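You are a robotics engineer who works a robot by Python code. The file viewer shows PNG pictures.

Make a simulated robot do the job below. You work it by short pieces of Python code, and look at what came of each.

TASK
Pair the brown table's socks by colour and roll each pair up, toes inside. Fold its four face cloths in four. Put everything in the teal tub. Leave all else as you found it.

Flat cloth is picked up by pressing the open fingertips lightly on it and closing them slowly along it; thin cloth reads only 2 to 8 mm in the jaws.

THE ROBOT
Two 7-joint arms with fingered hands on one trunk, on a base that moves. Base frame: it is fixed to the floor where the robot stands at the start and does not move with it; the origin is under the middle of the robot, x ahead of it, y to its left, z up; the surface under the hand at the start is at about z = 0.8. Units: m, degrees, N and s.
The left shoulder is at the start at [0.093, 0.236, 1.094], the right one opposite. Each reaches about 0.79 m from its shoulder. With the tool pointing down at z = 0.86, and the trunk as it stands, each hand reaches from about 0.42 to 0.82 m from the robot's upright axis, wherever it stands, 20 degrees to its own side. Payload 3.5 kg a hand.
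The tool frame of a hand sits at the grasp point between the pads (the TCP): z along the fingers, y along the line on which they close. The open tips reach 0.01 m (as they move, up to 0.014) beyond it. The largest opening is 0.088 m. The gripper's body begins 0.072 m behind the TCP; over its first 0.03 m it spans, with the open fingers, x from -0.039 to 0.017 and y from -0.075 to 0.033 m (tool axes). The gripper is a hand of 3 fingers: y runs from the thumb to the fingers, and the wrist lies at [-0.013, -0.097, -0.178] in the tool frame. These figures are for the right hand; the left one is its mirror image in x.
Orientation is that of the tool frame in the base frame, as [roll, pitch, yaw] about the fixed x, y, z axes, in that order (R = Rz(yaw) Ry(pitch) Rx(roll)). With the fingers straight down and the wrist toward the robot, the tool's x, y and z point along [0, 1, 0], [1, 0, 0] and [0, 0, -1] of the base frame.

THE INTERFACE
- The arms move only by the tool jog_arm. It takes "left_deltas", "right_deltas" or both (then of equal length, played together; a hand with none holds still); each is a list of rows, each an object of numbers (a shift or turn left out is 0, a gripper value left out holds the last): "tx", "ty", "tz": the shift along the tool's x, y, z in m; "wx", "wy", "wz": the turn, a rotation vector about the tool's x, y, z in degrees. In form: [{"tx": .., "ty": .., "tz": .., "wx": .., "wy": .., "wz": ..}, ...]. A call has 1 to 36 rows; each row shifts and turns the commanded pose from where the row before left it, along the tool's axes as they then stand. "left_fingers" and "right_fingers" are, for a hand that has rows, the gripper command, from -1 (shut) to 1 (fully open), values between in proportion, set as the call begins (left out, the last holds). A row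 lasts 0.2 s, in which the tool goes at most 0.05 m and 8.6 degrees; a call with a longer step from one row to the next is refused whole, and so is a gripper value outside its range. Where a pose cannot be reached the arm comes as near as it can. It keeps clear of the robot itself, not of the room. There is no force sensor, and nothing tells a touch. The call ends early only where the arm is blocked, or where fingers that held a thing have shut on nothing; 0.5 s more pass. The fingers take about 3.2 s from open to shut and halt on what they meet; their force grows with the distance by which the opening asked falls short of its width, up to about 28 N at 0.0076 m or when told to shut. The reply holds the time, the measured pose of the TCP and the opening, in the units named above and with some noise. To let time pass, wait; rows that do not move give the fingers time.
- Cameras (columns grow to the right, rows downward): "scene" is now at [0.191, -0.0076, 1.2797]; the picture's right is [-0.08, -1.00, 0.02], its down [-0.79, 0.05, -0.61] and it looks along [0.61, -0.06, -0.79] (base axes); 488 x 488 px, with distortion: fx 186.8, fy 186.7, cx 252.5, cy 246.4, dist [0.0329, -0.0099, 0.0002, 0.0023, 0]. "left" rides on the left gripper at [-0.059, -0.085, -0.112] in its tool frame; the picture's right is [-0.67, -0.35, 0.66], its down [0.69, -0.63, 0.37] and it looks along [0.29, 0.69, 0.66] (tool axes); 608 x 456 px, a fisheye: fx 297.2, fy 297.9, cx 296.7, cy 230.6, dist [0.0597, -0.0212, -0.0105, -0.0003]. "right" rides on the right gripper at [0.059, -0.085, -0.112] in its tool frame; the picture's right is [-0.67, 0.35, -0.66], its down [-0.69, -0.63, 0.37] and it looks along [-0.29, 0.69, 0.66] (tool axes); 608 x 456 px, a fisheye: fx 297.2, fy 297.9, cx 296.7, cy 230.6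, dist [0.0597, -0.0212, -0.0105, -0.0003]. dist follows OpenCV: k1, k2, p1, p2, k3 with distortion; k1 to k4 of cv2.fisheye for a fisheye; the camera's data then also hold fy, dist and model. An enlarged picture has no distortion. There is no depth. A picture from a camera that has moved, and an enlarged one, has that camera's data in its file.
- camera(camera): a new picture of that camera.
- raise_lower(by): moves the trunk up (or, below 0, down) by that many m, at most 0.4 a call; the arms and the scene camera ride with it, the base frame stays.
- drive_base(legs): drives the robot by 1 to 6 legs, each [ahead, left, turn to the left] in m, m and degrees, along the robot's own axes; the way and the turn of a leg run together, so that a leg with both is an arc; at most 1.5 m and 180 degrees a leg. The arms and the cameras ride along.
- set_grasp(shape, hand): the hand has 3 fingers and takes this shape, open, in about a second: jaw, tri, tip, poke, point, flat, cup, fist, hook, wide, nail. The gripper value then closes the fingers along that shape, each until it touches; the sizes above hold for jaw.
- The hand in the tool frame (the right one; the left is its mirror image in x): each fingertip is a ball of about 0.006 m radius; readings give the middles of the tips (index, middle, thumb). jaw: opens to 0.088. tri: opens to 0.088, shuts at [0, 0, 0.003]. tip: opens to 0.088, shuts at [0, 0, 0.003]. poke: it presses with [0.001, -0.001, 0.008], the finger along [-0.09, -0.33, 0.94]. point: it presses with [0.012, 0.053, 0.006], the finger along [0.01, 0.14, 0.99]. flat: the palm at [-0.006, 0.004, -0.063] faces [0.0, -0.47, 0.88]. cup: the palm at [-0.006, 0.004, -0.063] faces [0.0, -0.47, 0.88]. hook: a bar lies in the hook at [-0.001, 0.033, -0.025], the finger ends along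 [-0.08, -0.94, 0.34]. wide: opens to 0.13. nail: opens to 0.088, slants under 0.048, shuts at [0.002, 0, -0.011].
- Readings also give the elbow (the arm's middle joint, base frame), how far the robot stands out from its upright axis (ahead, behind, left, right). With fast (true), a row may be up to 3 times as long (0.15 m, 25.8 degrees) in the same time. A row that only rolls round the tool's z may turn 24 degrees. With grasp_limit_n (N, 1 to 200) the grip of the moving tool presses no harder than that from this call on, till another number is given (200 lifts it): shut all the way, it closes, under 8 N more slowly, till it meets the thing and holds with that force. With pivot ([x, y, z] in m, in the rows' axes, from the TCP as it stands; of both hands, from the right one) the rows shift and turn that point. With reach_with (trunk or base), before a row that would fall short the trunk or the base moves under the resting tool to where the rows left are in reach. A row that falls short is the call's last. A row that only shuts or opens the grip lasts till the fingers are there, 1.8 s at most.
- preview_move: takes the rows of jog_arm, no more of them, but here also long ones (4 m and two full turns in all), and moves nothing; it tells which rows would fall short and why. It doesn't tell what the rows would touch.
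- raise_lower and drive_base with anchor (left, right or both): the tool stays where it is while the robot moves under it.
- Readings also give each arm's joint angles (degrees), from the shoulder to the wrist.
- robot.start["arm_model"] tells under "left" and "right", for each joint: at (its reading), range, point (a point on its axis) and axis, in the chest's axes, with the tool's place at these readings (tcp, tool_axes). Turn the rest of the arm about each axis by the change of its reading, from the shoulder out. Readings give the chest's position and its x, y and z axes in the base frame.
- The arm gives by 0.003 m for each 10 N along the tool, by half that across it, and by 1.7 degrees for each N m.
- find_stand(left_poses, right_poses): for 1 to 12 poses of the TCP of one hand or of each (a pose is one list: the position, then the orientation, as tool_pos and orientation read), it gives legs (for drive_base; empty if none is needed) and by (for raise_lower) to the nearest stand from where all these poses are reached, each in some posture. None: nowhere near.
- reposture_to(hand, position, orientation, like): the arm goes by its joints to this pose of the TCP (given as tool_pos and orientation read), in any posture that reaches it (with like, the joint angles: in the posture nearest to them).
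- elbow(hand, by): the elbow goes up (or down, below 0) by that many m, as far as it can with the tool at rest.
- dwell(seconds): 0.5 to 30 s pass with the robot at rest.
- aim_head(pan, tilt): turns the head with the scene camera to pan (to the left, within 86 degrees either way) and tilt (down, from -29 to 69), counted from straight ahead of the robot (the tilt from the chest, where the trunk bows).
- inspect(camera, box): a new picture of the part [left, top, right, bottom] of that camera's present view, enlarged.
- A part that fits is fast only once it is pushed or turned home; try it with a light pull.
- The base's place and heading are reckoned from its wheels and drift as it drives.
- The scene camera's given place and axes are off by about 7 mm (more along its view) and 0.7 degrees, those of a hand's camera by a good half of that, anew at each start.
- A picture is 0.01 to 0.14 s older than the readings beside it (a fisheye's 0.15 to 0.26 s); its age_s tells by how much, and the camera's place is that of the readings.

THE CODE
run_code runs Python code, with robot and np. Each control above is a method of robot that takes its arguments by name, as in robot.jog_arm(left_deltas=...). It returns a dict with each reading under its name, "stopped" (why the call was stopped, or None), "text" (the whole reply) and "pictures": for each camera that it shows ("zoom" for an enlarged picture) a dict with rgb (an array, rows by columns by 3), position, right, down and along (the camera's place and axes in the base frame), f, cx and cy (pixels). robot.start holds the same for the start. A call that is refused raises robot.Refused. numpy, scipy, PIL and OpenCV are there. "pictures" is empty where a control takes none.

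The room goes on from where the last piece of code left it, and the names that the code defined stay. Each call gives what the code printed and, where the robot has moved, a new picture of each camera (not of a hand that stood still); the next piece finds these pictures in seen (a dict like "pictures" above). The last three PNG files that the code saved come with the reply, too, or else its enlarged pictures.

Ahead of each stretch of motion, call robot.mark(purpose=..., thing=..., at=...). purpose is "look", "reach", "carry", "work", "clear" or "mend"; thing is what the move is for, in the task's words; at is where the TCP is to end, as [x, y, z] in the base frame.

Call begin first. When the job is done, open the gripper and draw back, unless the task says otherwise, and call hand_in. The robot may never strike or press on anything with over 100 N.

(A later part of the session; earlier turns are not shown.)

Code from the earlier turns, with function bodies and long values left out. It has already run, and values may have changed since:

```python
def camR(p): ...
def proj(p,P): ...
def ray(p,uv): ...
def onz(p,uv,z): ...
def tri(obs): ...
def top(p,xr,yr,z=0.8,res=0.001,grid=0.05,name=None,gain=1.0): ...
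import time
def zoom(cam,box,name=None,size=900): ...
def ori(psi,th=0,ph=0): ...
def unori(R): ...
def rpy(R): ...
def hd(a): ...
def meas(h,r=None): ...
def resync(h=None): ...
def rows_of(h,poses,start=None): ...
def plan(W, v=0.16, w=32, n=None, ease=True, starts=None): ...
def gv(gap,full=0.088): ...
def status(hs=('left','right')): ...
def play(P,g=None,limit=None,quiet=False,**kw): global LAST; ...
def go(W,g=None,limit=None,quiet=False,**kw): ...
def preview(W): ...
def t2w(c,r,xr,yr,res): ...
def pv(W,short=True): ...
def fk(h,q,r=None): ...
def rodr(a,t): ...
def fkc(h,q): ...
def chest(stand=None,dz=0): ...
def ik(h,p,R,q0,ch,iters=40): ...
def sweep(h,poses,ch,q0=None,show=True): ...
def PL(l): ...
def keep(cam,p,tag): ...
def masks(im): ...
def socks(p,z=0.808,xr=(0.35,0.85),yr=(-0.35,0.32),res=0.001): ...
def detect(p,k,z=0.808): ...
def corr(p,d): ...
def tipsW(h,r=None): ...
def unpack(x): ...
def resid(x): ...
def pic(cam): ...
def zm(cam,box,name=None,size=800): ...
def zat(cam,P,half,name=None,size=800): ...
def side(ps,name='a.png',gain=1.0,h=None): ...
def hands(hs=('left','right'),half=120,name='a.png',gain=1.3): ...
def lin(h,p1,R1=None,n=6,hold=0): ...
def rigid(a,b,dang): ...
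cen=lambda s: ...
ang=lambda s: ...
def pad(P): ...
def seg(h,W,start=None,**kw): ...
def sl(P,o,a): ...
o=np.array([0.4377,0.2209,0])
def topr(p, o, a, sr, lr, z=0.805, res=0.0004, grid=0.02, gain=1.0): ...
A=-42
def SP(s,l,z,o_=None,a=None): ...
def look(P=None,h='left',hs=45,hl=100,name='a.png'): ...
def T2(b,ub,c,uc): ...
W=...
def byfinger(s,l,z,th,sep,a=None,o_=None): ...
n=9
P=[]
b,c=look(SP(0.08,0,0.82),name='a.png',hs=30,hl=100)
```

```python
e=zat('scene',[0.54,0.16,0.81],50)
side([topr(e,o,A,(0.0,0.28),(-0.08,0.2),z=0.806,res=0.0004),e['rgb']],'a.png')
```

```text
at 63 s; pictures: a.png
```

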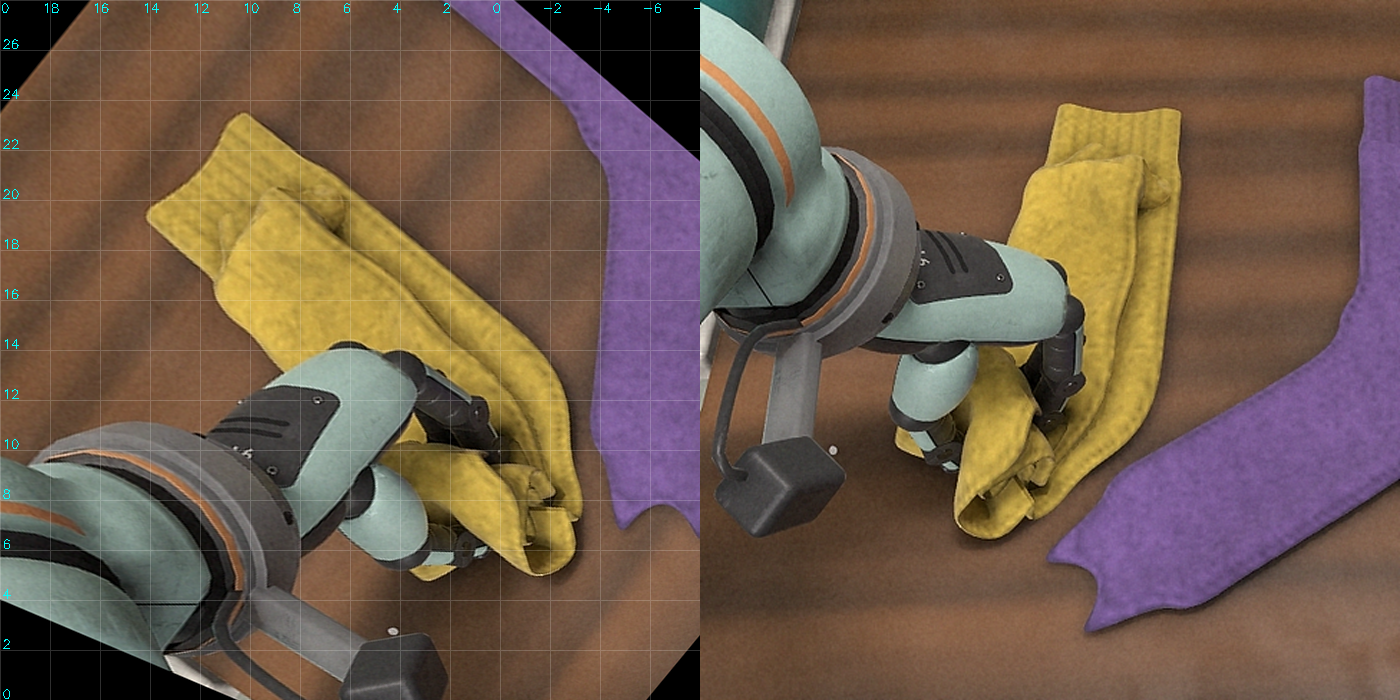

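```python
robot.mark(purpose='mend',thing='yellow socks',at=SP(-0.02,0.004,0.835).tolist())
P=[]
for k in range(1,6):
    u=k/5; P.append(byfinger(0.088+0.004*u,0.004,0.808+0.012*u,13-5*u,0.027+0.0275*u))
P+=seg('left',[(SP(0.03,0.004,0.828),ori(A,5)),(SP(-0.025,0.004,0.824),ori(A,2))],start=P[-1],v=0.06)
play({'left':P},g={'left':gv(0.048)})
b,c=look(SP(0.03,0,0.81),name='a.png',hs=40,hl=110)
```

```text
left pos [0.4208 0.2407 0.8253] ypr [-42.1   2.2   0.1] err mm [-1.   0.1  1.3] deg 0.2 gap 0.0483 tips [[-0.0052, 0.0297, 0.0032], [0.0093, 0.0303, 0.0032], [0.0, -0.0309, 0.0018]] elb [0.14, 0.451, 0.89] q [18, 50, -9, 138, 92, -99, 27]
t 66.4 stopped None
wall 43 s
at 66 s; pictures: scene, left, a.png
```

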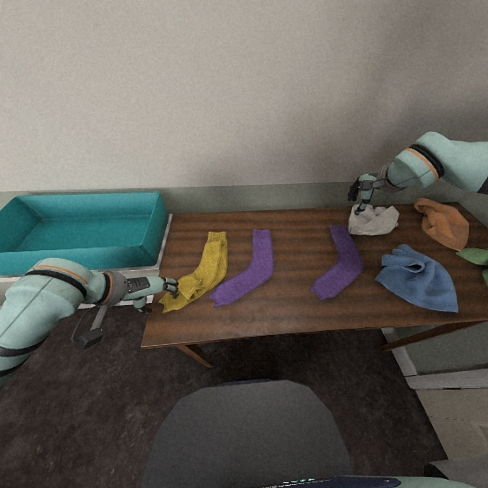

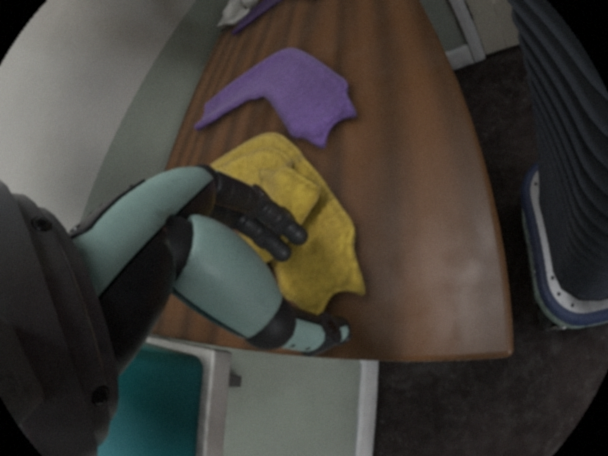

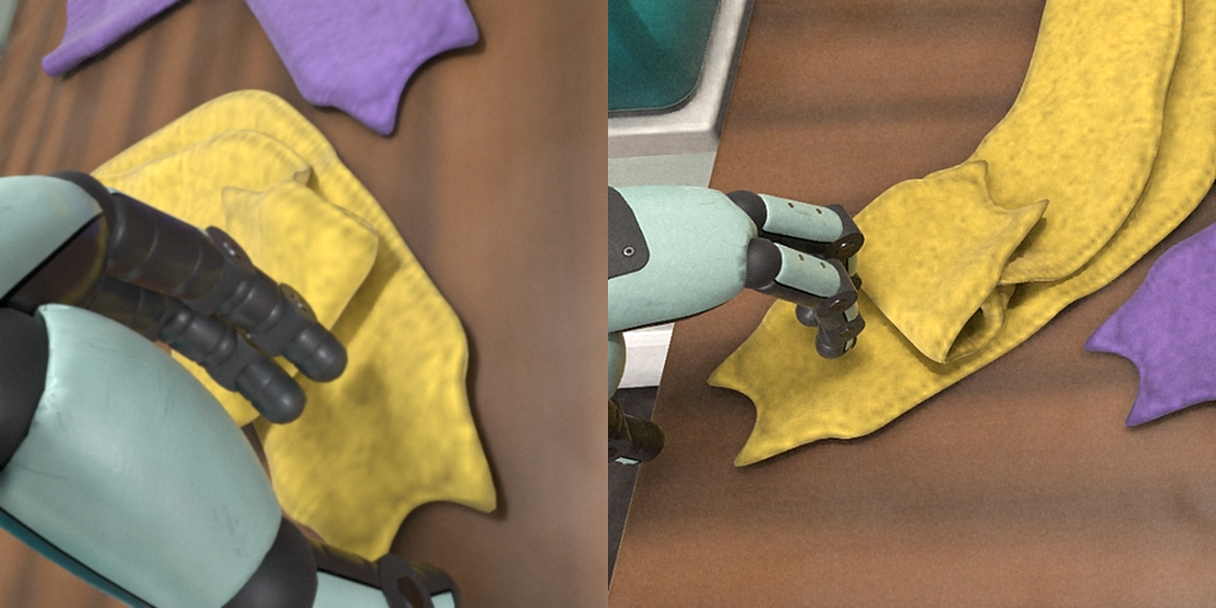

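```python
print('upper right horn',T2(b,[224,188],c,[1047,201]))
print('upper fold right',T2(b,[378,240],c,[945,362]))
print('lower notch',T2(b,[425,505],c,[757,410]))
c2=zat('scene',SP(0.04,0,0.81),28)
side([topr(c,o,A,(-0.06,0.16),(-0.06,0.1),z=0.812),c2['rgb']],'a.png')
```

```text
upper right horn ([0.0859, -0.0003, 0.819], [0.0007, 0.0007])
upper fold right ([0.0292, -0.0262, 0.8106], [0.0007, 0.0007])
lower notch ([-0.0277, 0.0057, 0.7967], [0.001, 0.001])
at 66 s; pictures: a.png
```

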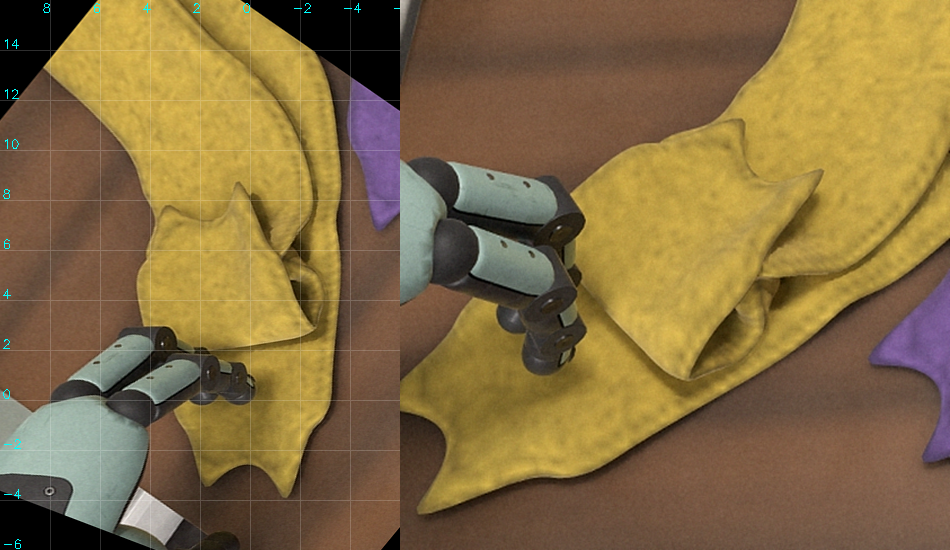

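```python
robot.mark(purpose='mend',thing='toe of the upper yellow sock',at=SP(0.058,0.013,0.826).tolist())
W={'left':[(SP(-0.01,0.006,0.85),ori(A,5)),(SP(0.05,0.013,0.853),ori(A,15)),byfinger(0.092,0.013,0.8115,20,0.047)]}
go(W,g={'left':gv(0.035)},v=0.09)
print(sl(tipsW('left'),o,A))
b=zat('left',meas('left')[0],90)
P=[]
for k in range(1,7):
    u=k/6; P.append(byfinger(0.092-0.034*u,0.013,0.8115+0.01*u**2,20-5*u,0.047-0.033*u))
play({'left':P+[P[-1]]},g={'left':-1},limit=8)
print(sl(tipsW('left'),o,A))
b2=zat('left',meas('left')[0],90); c=zat('scene',SP(0.05,0,0.81),30); side([b,b2,c],'a.png',1.2,h=450)
```

```text
left pos [0.4984 0.1829 0.8234] ypr [-41.9  20.1   0.1] err mm [-0.7 -0.2  1. ] deg 0.2 gap 0.0348 tips [[-0.0053, 0.0229, 0.0032], [0.0095, 0.0225, 0.0031], [-0.0002, -0.0243, 0.0029]] elb [0.302, 0.417, 0.934] q [53, 43, -38, 118, 99, -116, 50]
t 68.6 stopped None
wall 12 s
[[0.091  0.0071 0.8125]
 [0.0906 0.0219 0.8128]
 [0.0467 0.0121 0.829 ]]
left pos [0.4845 0.195  0.8272] ypr [-42.1  15.1  -0.3] err mm [-0.6 -0.8  1. ] deg 0.3 gap 0.0 tips [[-0.0062, 0.0033, 0.0044], [0.0109, 0.0018, 0.0042], [-0.0003, -0.0077, 0.0041]] elb [0.272, 0.433, 0.925] q [47, 46, -32, 123, 97, -112, 46]
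t 70.5 stopped None
wall 28 s
[[0.0541 0.0058 0.8221]
 [0.0528 0.0229 0.8226]
 [0.0436 0.0118 0.8252]]
at 70 s; pictures: scene, left, a.png
```

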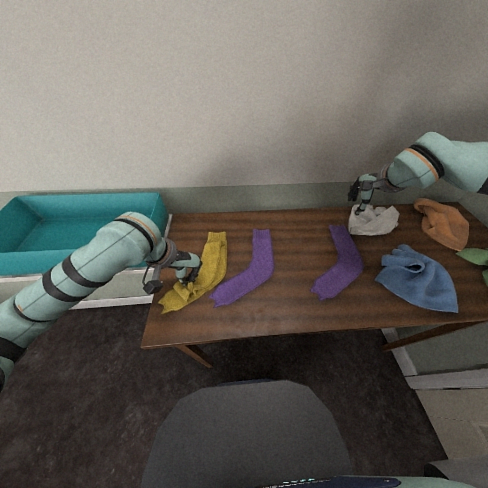

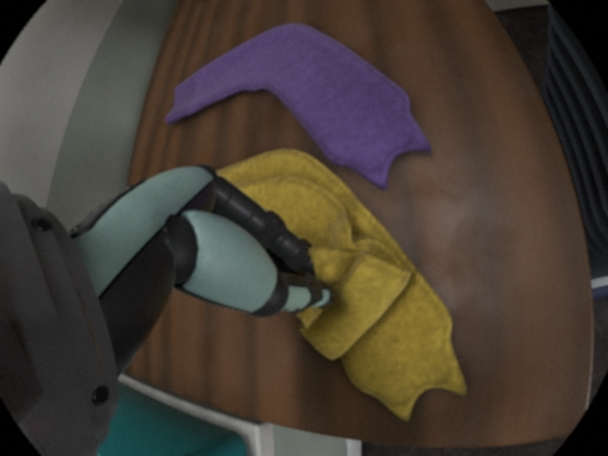

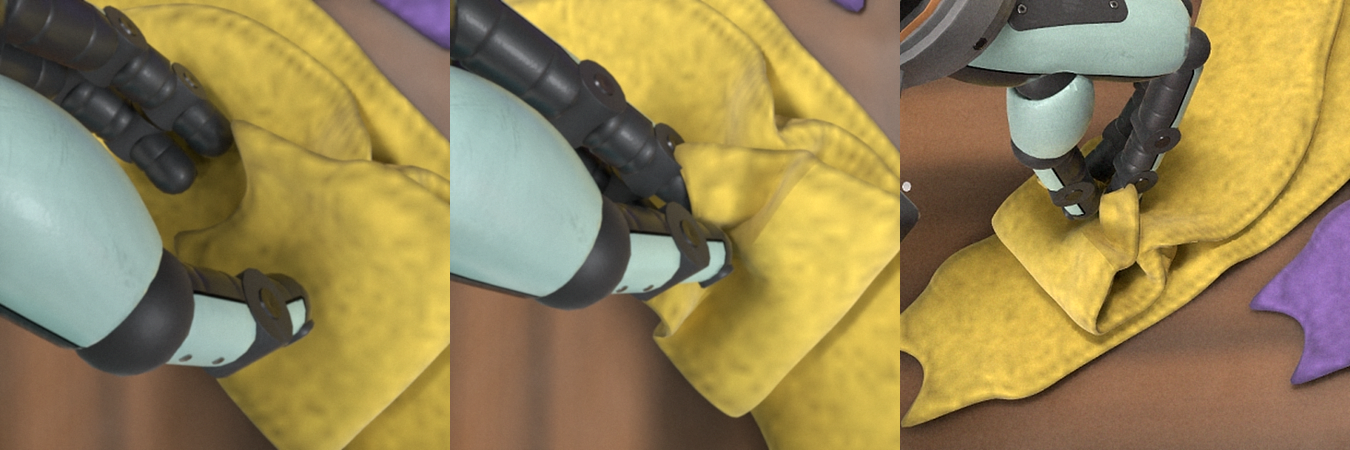

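```python
W={'left':[(SP(0.045,0.011,0.848),ori(A,8)),(SP(0.015,0.007,0.85),ori(A,-6)),(SP(-0.006,0.004,0.822),ori(A,-15))]}
go(W,v=0.07,quiet=True)
P=lin('left',SP(-0.008,0.004,0.825),ori(A,-12),n=4)
P+=seg('left',[(SP(0.004,0.004,0.845),ori(A,-2))],start=P[-1],n=4)
play({'left':P},g={'left':gv(0.046)})
b,c=look(SP(0.02,0,0.81),name='a.png',hs=40,hl=110)
```

```text
left pos [0.4422 0.2213 0.8454] ypr [-41.9  -2.   -0.2] err mm [-1.1  0.1  0.4] deg 0.2 gap 0.0462 tips [[-0.0056, 0.029, 0.0039], [0.0093, 0.0285, 0.0035], [-0.0002, -0.0299, 0.0023]] elb [0.164, 0.448, 0.889] q [23, 48, -10, 138, 91, -98, 29]
t 74.6 stopped None
wall 17 s
at 75 s; pictures: scene, left, a.png
```

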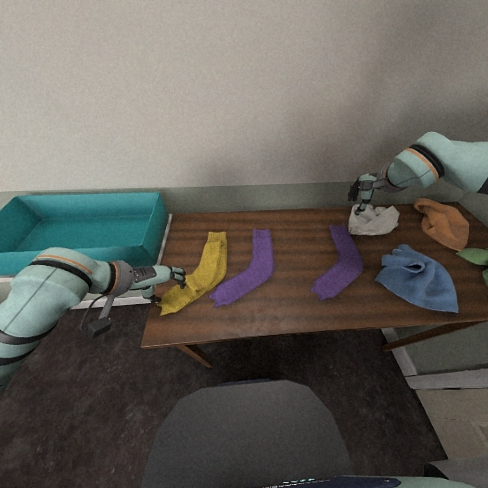

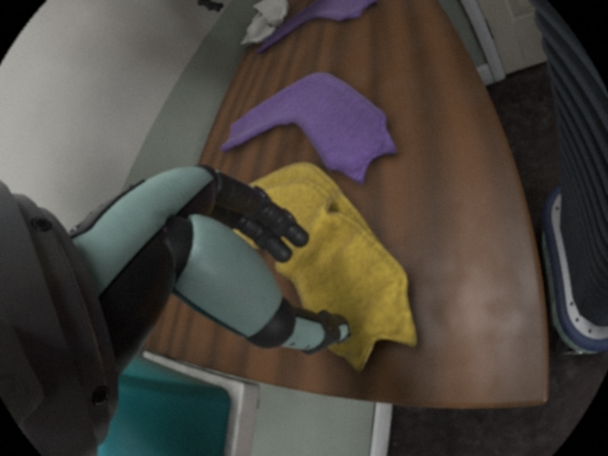

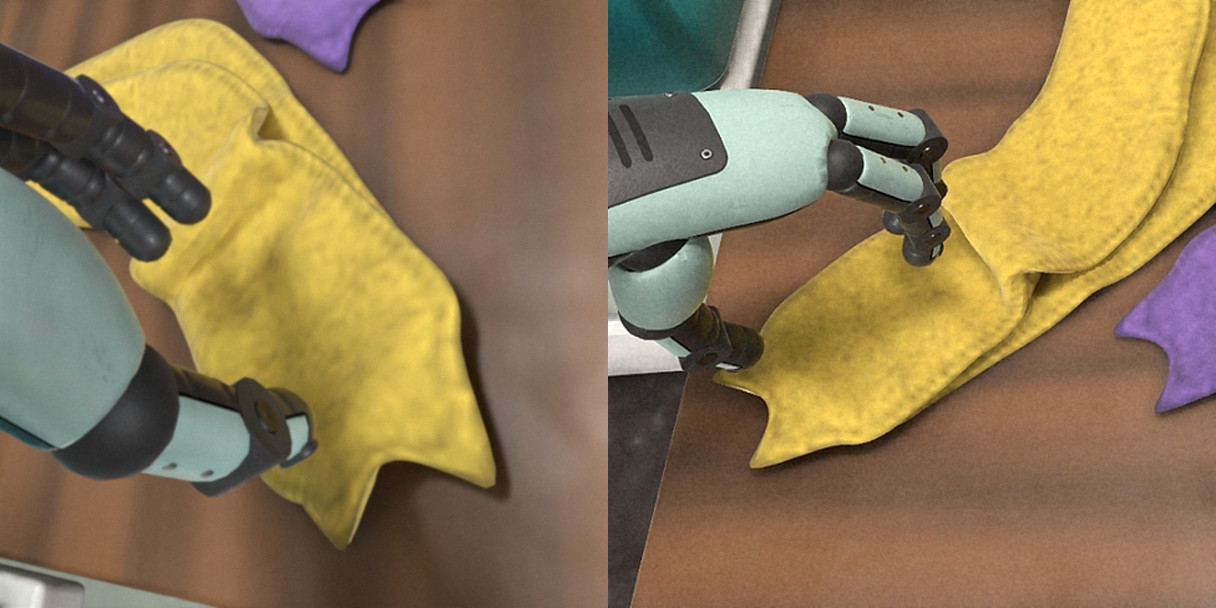

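```python
Nn,e_=T2(b,[380,464],c,[768,404]); print(Nn,e_)
s0=-0.028+0.007+0.0295; l0=0.004
robot.mark(purpose='reach',thing='toes of the yellow socks',at=SP(s0,l0,0.809).tolist())
go({'left':[(SP(s0,l0,0.809),ori(A,-2.5))]},v=0.06)
print(sl(tipsW('left'),o,A))
b=zat('left',meas('left')[0],90)
play({'left':lin('left',SP(s0+0.008,l0,0.809),ori(A,-8),n=7,hold=1)},g={'left':-1},limit=12)
print(sl(tipsW('left'),o,A))
b2=zat('left',meas('left')[0],90); c=zat('scene',SP(0.02,0,0.81),35); side([b,b2,c],'a.png',1.2,h=450)
```

```text
[-0.0317, 0.0012, 0.8097] [0.0006, 0.0006]
left pos [0.4451 0.2177 0.8126] ypr [-41.9  -2.   -0. ] err mm [-1.6 -0.5  3.6] deg 0.5 gap 0.0464 tips [[-0.0056, 0.029, 0.0039], [0.0093, 0.0285, 0.0035], [0.0008, -0.0304, 0.003]] elb [0.15, 0.431, 0.87] q [20, 45, -13, 134, 85, -94, 23]
t 75.8 stopped None
wall 10 s
[[ 0.0368 -0.003   0.8097]
 [ 0.0362  0.0119  0.8101]
 [-0.0226  0.0033  0.8085]]
left pos [0.451  0.2136 0.8141] ypr [-41.9  -7.6  -0.1] err mm [-1.6  0.8  5.1] deg 0.4 gap 0.0043 tips [[-0.0047, -0.0001, 0.0031], [0.0088, 0.0022, 0.004], [0.0011, -0.0177, 0.0021]] elb [0.136, 0.415, 0.854] q [16, 41, -10, 134, 83, -90, 16]
t 77.9 stopped None
wall 35 s
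[[ 0.0151 -0.0012  0.811 ]
 [ 0.0175  0.0123  0.8104]
 [-0.0025  0.0045  0.8097]]
at 78 s; pictures: scene, left, a.png
```

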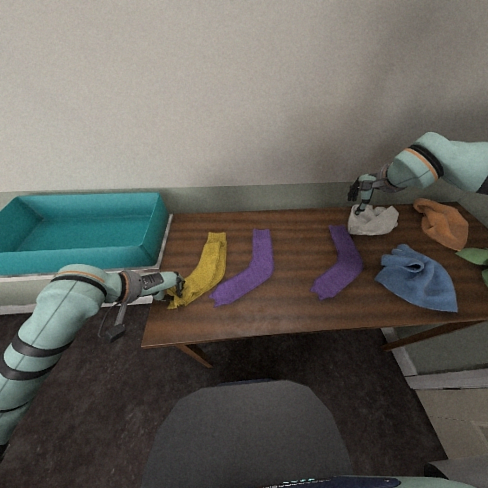

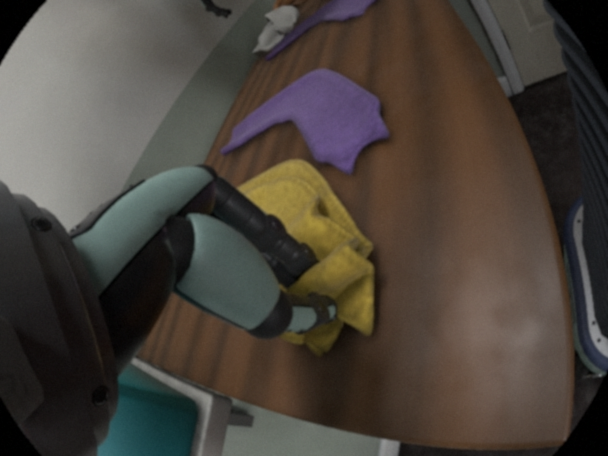

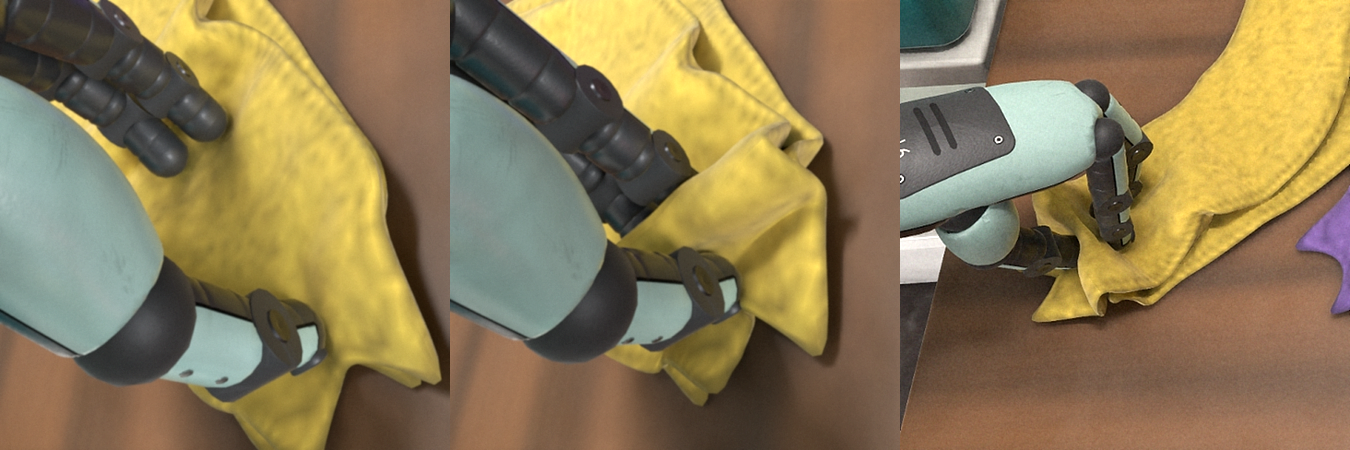

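```python
W={'left':[((0.462,0.205,0.87),ori(-40,-8)),((0.50,0.19,0.99),ori(-22,-14)),((0.515,0.185,1.10),ori(-8,-20))]}
print(pv(W))
robot.mark(purpose='work',thing='yellow socks',at=[0.515,0.185,1.10])
go(W,v=0.13)
c=zm('scene',[90,150,290,350],'a.png')
```

```text
every row is in reach
left pos [0.5143 0.1847 1.1006] ypr [ -8.1 -19.8   0.1] err mm [-0.7 -0.3  0.6] deg 0.2 gap 0.0 tips [[-0.0059, -0.002, 0.0019], [0.0068, 0.0003, 0.0042], [0.0026, -0.0149, 0.0019]] elb [0.322, 0.46, 1.087] q [78, 60, -22, 138, 102, -120, 100]
t 81.1 stopped None
wall 54 s
at 81 s; pictures: scene, left, a.png
```

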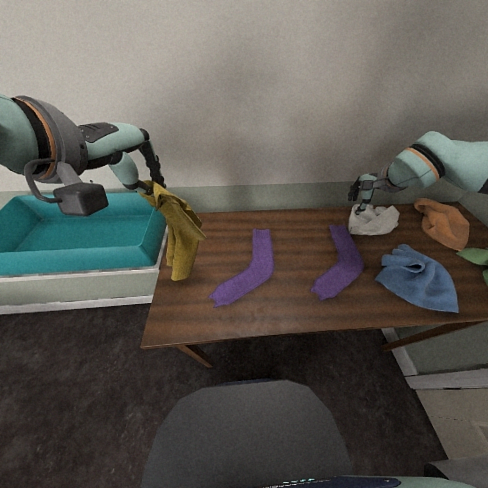

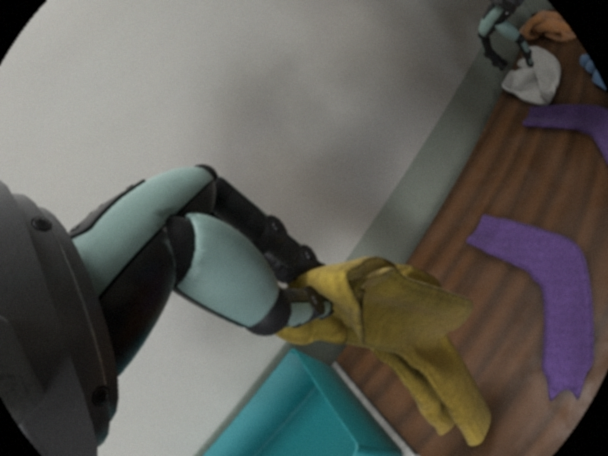

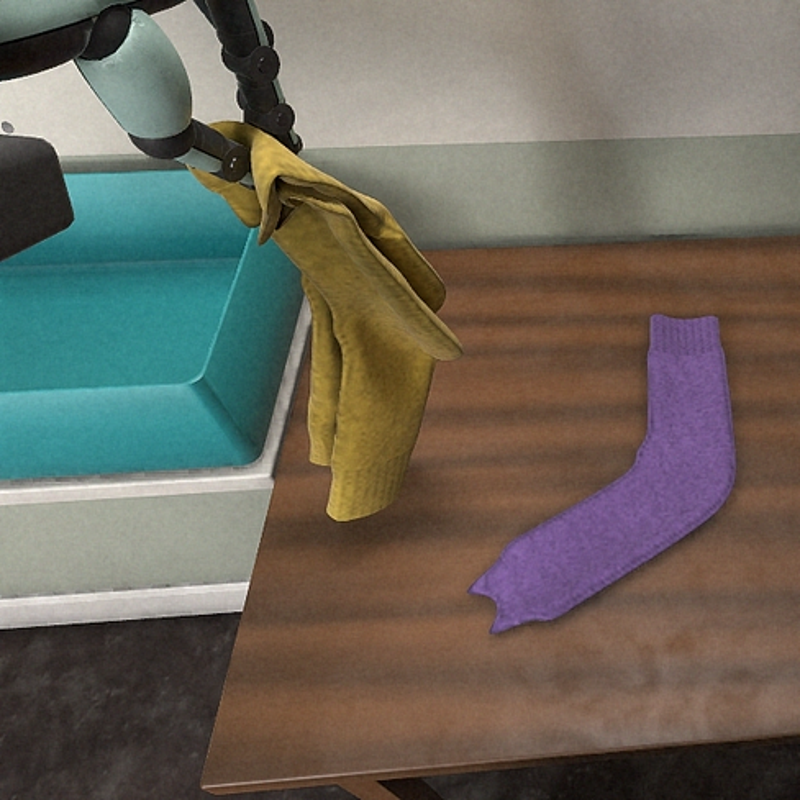

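```python
b=zm('left',[270,230,500,456]); c=zm('scene',[130,170,250,290]); side([b,c],'a.png',1.3,h=700)
```

```text
at 83 s; pictures: a.png
```

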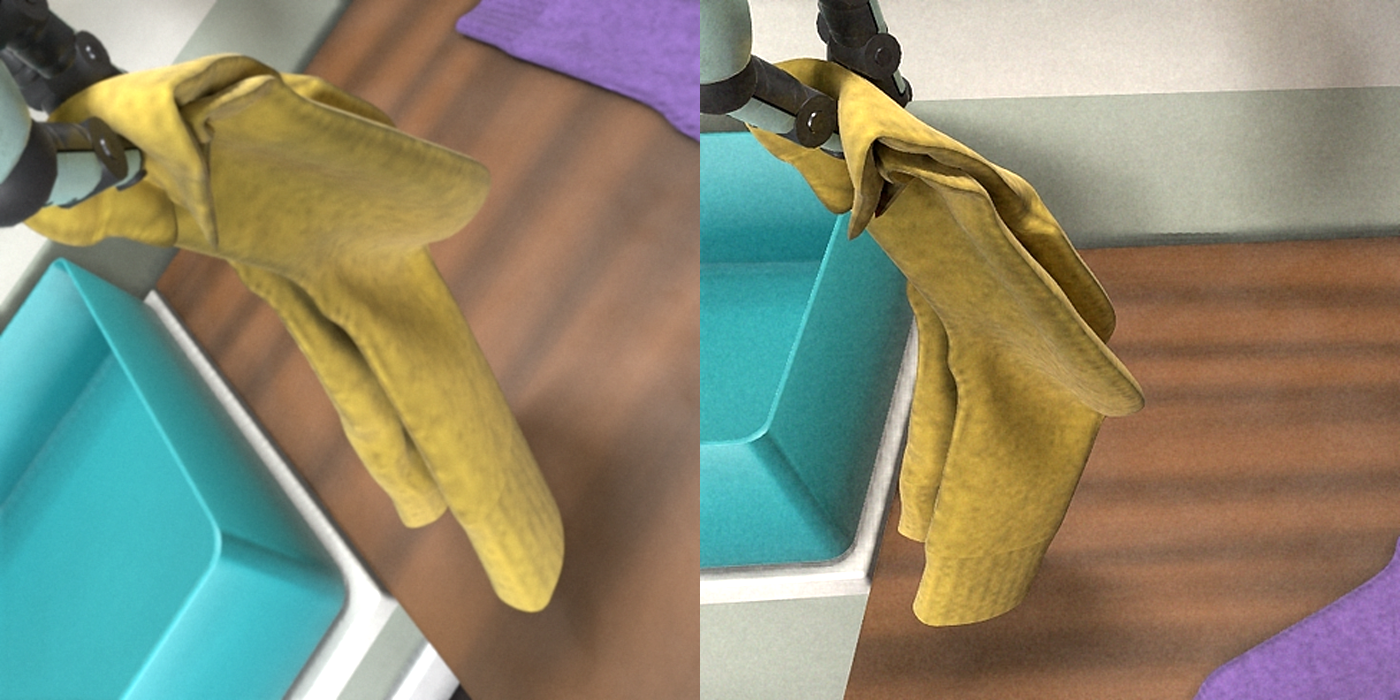

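```python
def T3(b,ub,c,uc,h=700,off=None):
    kb=b['rgb'].shape[0]/h; kc=c['rgb'].shape[0]/h; off=b['rgb'].shape[1]/kb if off is None else off
    X,e=tri([(b,[ub[0]*kb,ub[1]*kb]),(c,[(uc[0]-off)*kc,uc[1]*kc])]); return X.round(4),round(e[0],4)
print(b['rgb'].shape,c['rgb'].shape)
print('near cuff L',T3(b,[525,608],c,[918,620]))
print('near cuff R',T3(b,[564,545],c,[1027,590]))
print('far cuff L',T3(b,[410,526],c,[900,532]))
print('near heel',T3(b,[490,180],c,[1143,402]))
print('far heel',T3(b,[395,125],c,[1114,325]))
print('inner',T3(b,[330,280],c,[950,335]))
```

```text
(608, 608, 3) (488, 488, 3)
near cuff L (array([0.4707, 0.2318, 0.8686]), np.float64(0.0))
near cuff R (array([0.4874, 0.2029, 0.8595]), np.float64(0.0105))
far cuff L (array([0.497 , 0.2431, 0.892 ]), np.float64(0.0006))
near heel (array([0.5194, 0.1322, 0.97  ]), np.float64(0.0007))
far heel (array([0.5296, 0.1393, 1.0015]), np.float64(0.0015))
inner (array([0.5022, 0.184 , 1.0136]), np.float64(0.0015))
at 83 s; pictures: none, as the robot has not moved
```

```python
W={'left':[((0.522,0.18,1.045),ori(-14,-18)),((0.565,0.155,0.98),ori(-14,-14)),((0.61,0.138,0.92),ori(-5,-10)),((0.672,0.14,0.86),ori(4,-10))]}
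print(pv(W))
robot.mark(purpose='work',thing='yellow socks',at=[0.672,0.14,0.86])
go(W,v=0.10)
b,c=look([0.6,0.16,0.81],hs=55,hl=150)
```

```text
every row is in reach
left pos [0.6712 0.139  0.8605] ypr [ 3.9 -9.7  0.1] err mm [-0.8 -1.   0.5] deg 0.3 gap 0.0 tips [[-0.0059, -0.002, 0.0019], [0.0068, 0.0003, 0.0042], [0.0026, -0.0149, 0.0019]] elb [0.36, 0.347, 0.932] q [62, 28, -42, 101, 50, -100, 83]
t 87.3 stopped None
wall 67 s
at 87 s; pictures: scene, left, a.png
```

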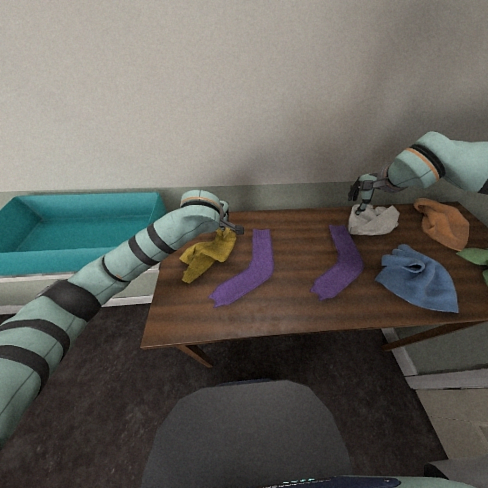

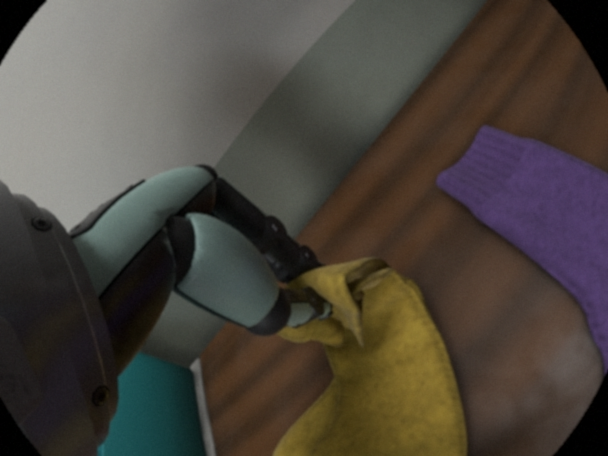

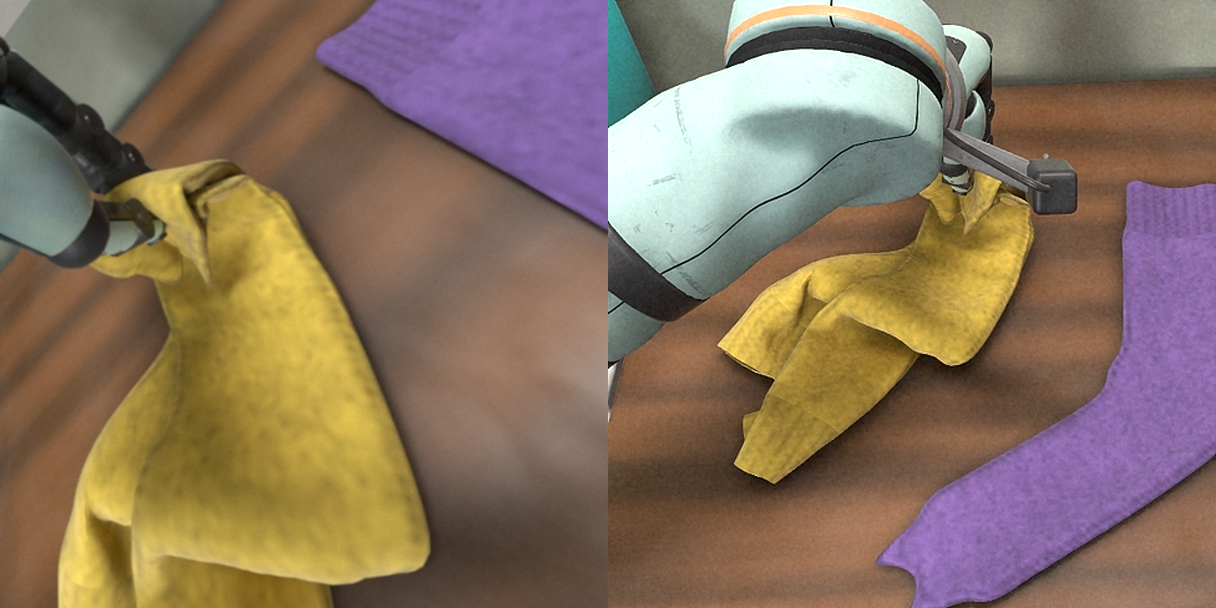

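```python
c=zat('scene',[0.58,0.18,0.81],36)
side([top(c,(0.44,0.72),(0.04,0.32),z=0.808,res=0.0004,grid=0.02),c['rgb']],'a.png',1.1)
r_=pic('right'); print(proj(r_,[[0.55,0.2,0.81]]))
```

```text
[[-10000. -10000.]]
at 87 s; pictures: a.png
```

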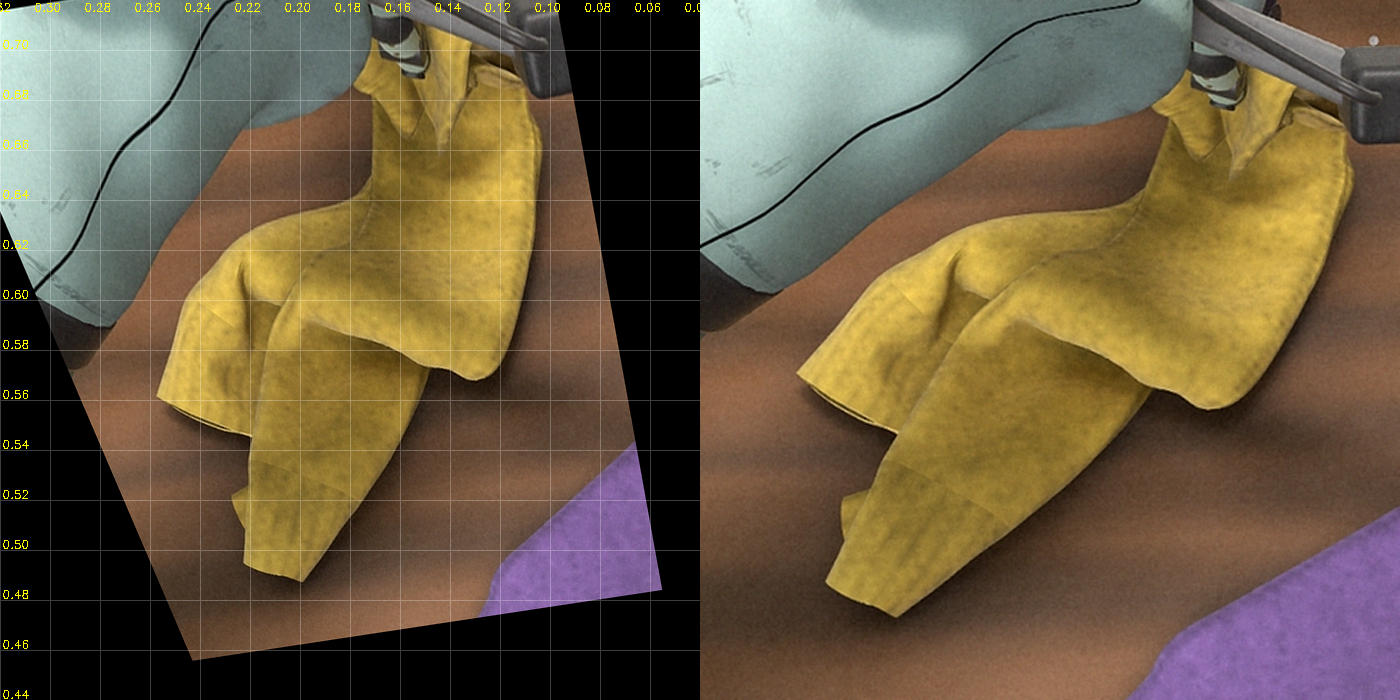

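```python
W={'left':[((0.62,0.155,0.93),ori(-15,-10)),((0.54,0.185,1.02),ori(-48,-12)),((0.478,0.195,1.085),ori(-75,-12))]}
print(pv(W))
robot.mark(purpose='mend',thing='yellow socks',at=[0.478,0.195,1.085])
go(W,v=0.12)
b=zat('left',[0.478,0.195,0.97],115); c=zat('scene',[0.478,0.195,0.98],65); side([b,c],'a.png',1.3,h=700)
```

```text
every row is in reach
left pos [0.4776 0.195  1.0864] ypr [-74.9 -12.    0.1] err mm [-0.4  0.   1.4] deg 0.1 gap 0.0 tips [[-0.0059, -0.002, 0.0019], [0.0062, -0.0015, 0.0041], [0.0006, -0.0146, 0.0028]] elb [0.296, 0.474, 1.052] q [68, 61, -13, 115, 146, -102, 14]
t 90.8 stopped None
wall 53 s
at 91 s; pictures: scene, left, a.png
```

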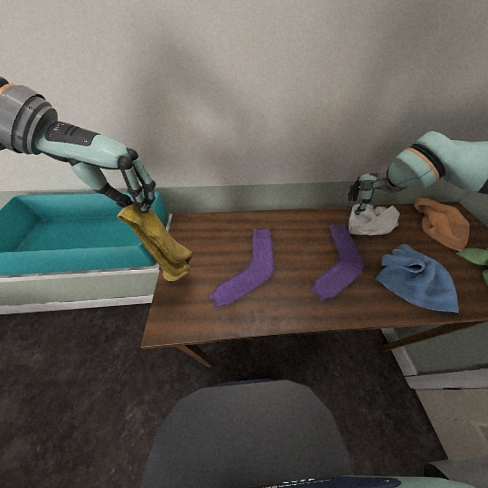

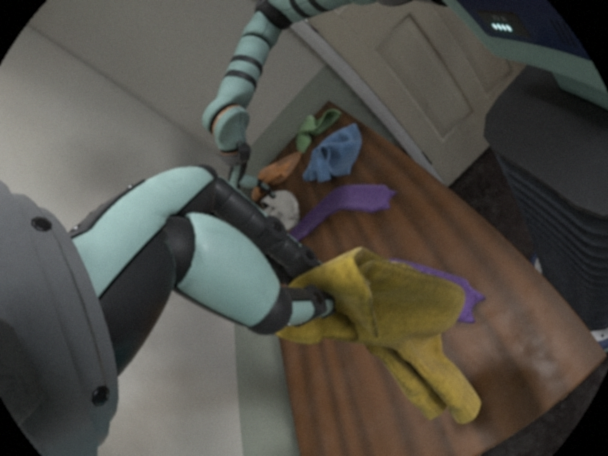

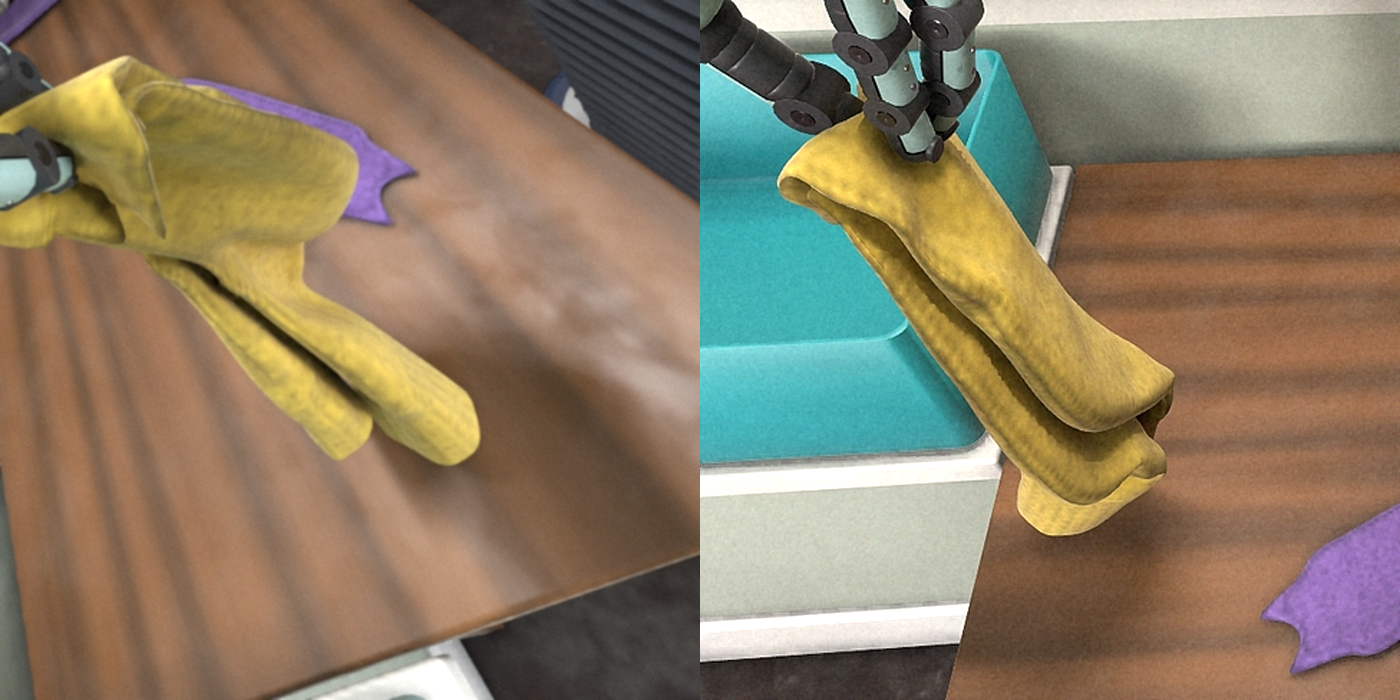

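```python
W={'left':[((0.478,0.192,1.04),ori(-75,-12)),((0.535,0.165,0.995),ori(-75,-12)),((0.59,0.14,0.945),ori(-62,-12)),((0.63,0.135,0.905),ori(-25,-10)),((0.678,0.15,0.865),ori(12,-10))]}
print(pv(W))
go(W,v=0.10,w=38)
c=zat('scene',[0.58,0.18,0.81],40)
side([top(c,(0.44,0.72),(0.04,0.32),z=0.808,res=0.0004,grid=0.02),c['rgb']],'a.png',1.1)
```

```text
every row is in reach
left pos [0.677  0.1489 0.8659] ypr [11.9 -9.7  0. ] err mm [-1.  -1.1  0.9] deg 0.3 gap 0.0 tips [[-0.0047, -0.0029, 0.0021], [0.0069, 0.0006, 0.004], [0.0037, -0.014, 0.0022]] elb [0.355, 0.311, 0.905] q [58, 20, -34, 99, 44, -110, 84]
t 97.9 stopped None
wall 45 s
at 98 s; pictures: scene, left, a.png
```

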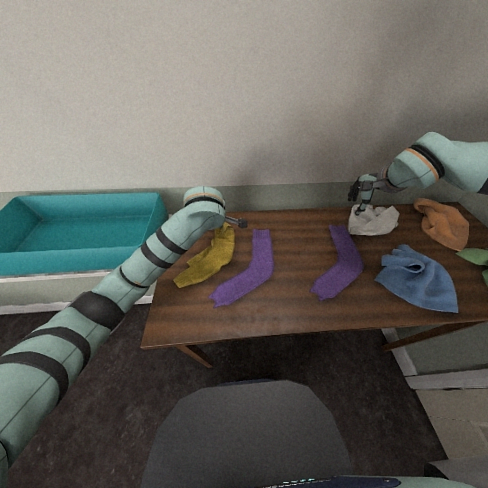

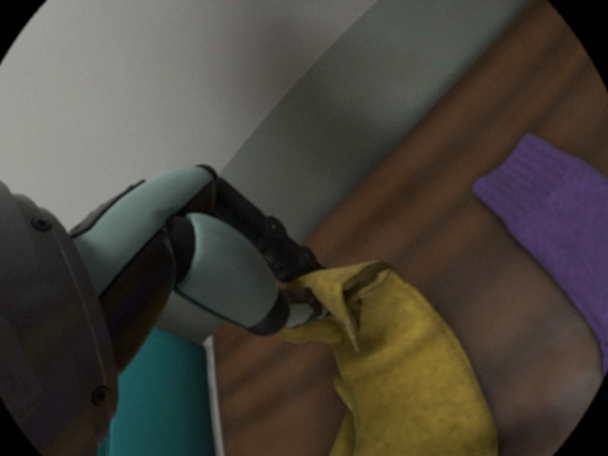

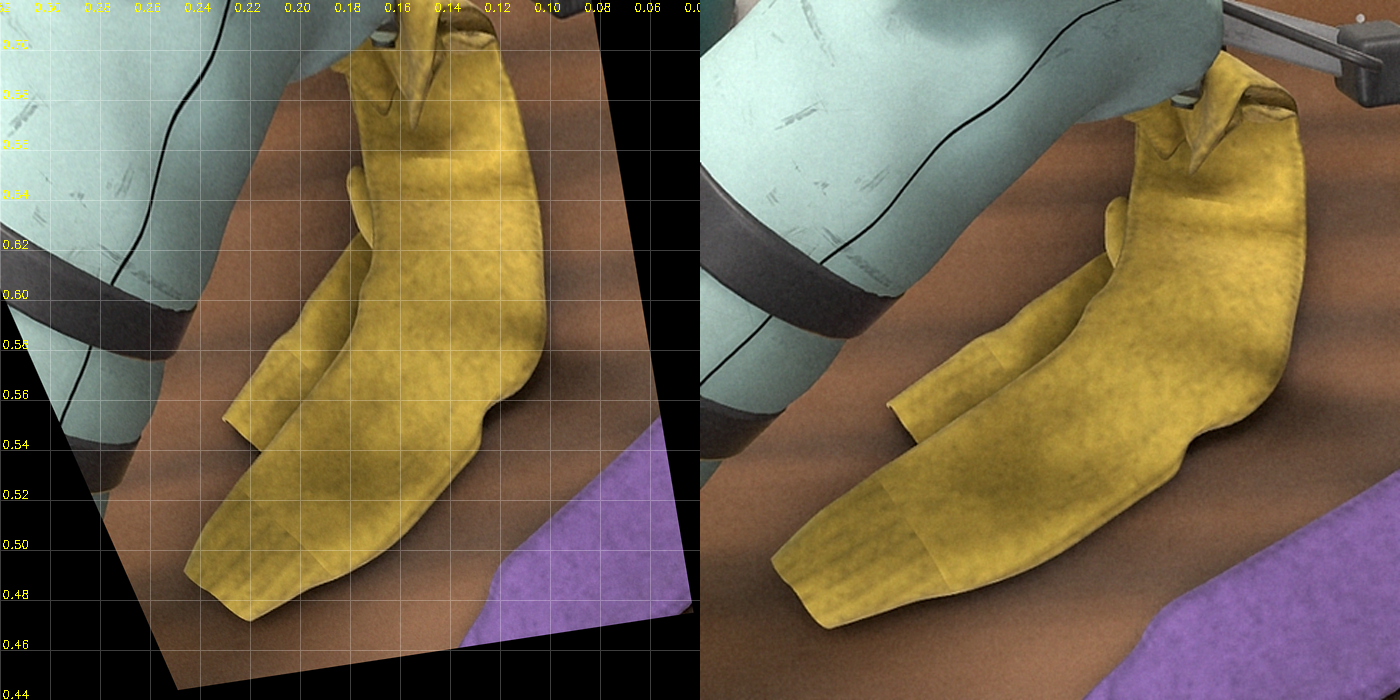

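```python
o=np.array([0.68,0.143,0]); A=8
robot.mark(purpose='work',thing='yellow socks',at=SP(-0.016,0,0.823).tolist())
LAST=robot.elbow(hand='left',by=0.07); status(['left'])
W={'left':[(SP(0.008,0.002,0.846),ori(10,-15)),(SP(-0.002,0.001,0.831),ori(A,-25)),(SP(-0.016,0,0.823),ori(A,-32))]}
print(pv(W)); go(W,v=0.04)
print(sl(tipsW('left'),o,A))
b,c=look(hs=35,hl=90)
```

```text
left pos [0.6777 0.1489 0.8656] ypr [11.8 -9.8  0.1] err mm [-0.3 -1.1  0.6] deg 0.3 gap 0.0 tips [[-0.0047, -0.0029, 0.0021], [0.0069, 0.0006, 0.004], [0.0037, -0.014, 0.0022]] elb [0.376, 0.359, 0.971] q [70, 33, -52, 99, 55, -103, 98]
t 99.2 stopped None
every row is in reach
left pos [0.6631 0.1398 0.8239] ypr [  8.  -31.8   0.1] err mm [-1.1 -1.   0.9] deg 0.2 gap 0.0 tips [[-0.0047, -0.0029, 0.0021], [0.0069, 0.0006, 0.004], [0.0037, -0.014, 0.0022]] elb [0.335, 0.373, 0.923] q [59, 35, -62, 107, 16, -89, 106]
t 101.2 stopped None
wall 19 s
[[-0.0185 -0.0055  0.8206]
 [-0.0146  0.0061  0.8208]
 [-0.0279  0.0029  0.8147]]
at 102 s; pictures: scene, left, a.png
```

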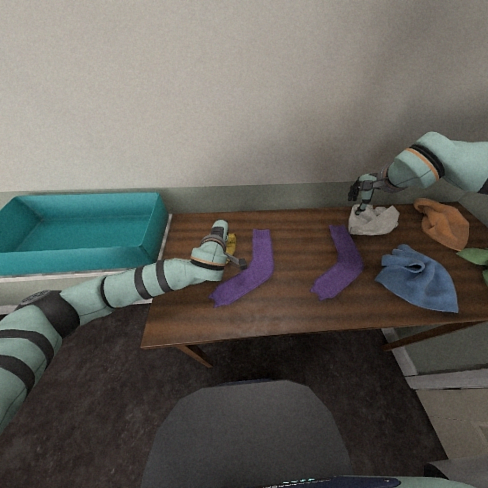

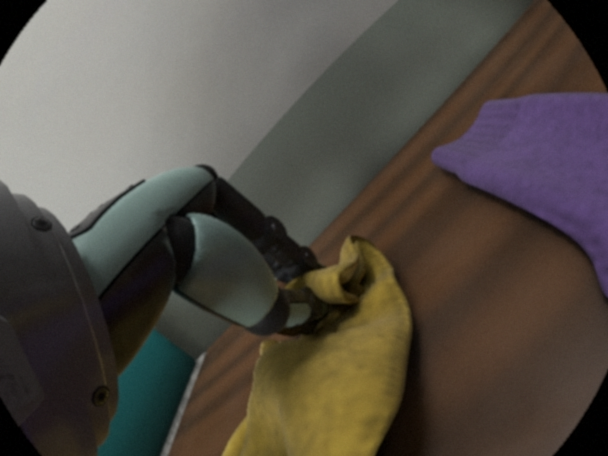

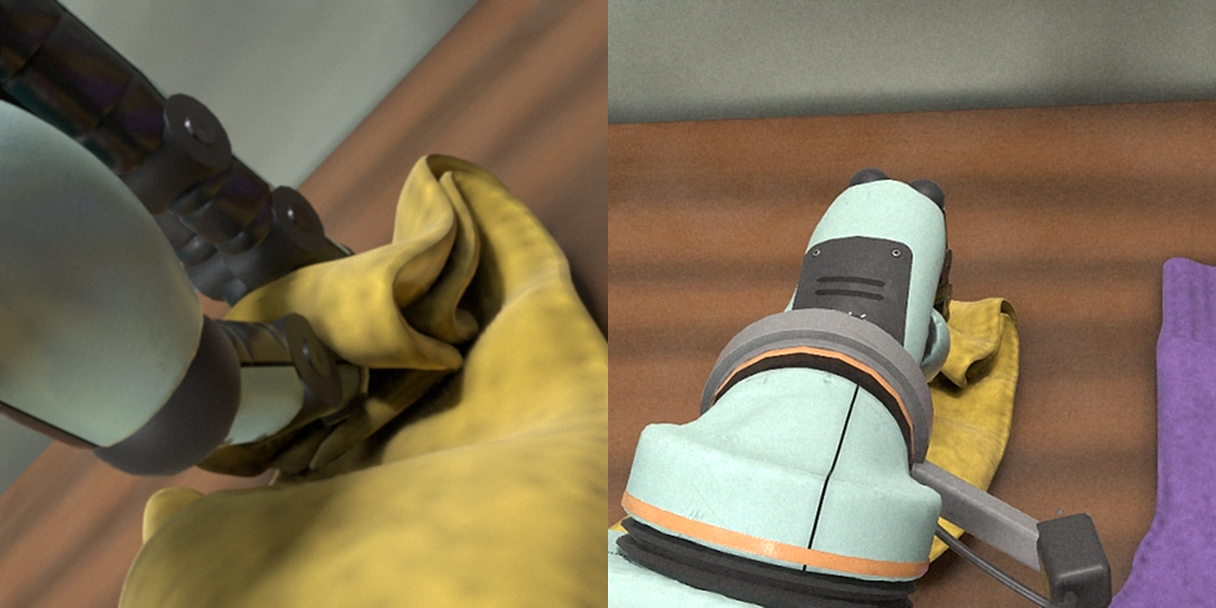

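```python
play({'left':lin('left',SP(-0.026,0,0.823),ori(A,-30),n=3)},quiet=True)
P=[]
for k in range(1,8):
    u=k/7; sep=0.014+0.032*min(1,k/6)
    P.append(byfinger(-0.024-0.004*u,0.0,0.8205-0.002*u,-30+26*u,sep))
play({'left':P},g={'left':gv(0.034)})
print(sl(tipsW('left'),o,A))
b,c=look(hs=35,hl=90)
```

```text
left pos [0.6288 0.1352 0.8207] ypr [ 7.8 -4.   0.1] err mm [-0.5 -0.7  0.8] deg 0.2 gap 0.037 tips [[-0.0047, 0.0229, 0.003], [0.0085, 0.0227, 0.0028], [-0.0001, -0.0266, 0.0019]] elb [0.354, 0.364, 0.939] q [62, 33, -52, 105, 56, -105, 98]
t 105.2 stopped None
wall 15 s
[[-2.880e-02 -5.400e-03  8.193e-01]
 [-2.890e-02  7.800e-03  8.195e-01]
 [-7.820e-02 -6.000e-04  8.169e-01]]
at 106 s; pictures: scene, left, a.png
```

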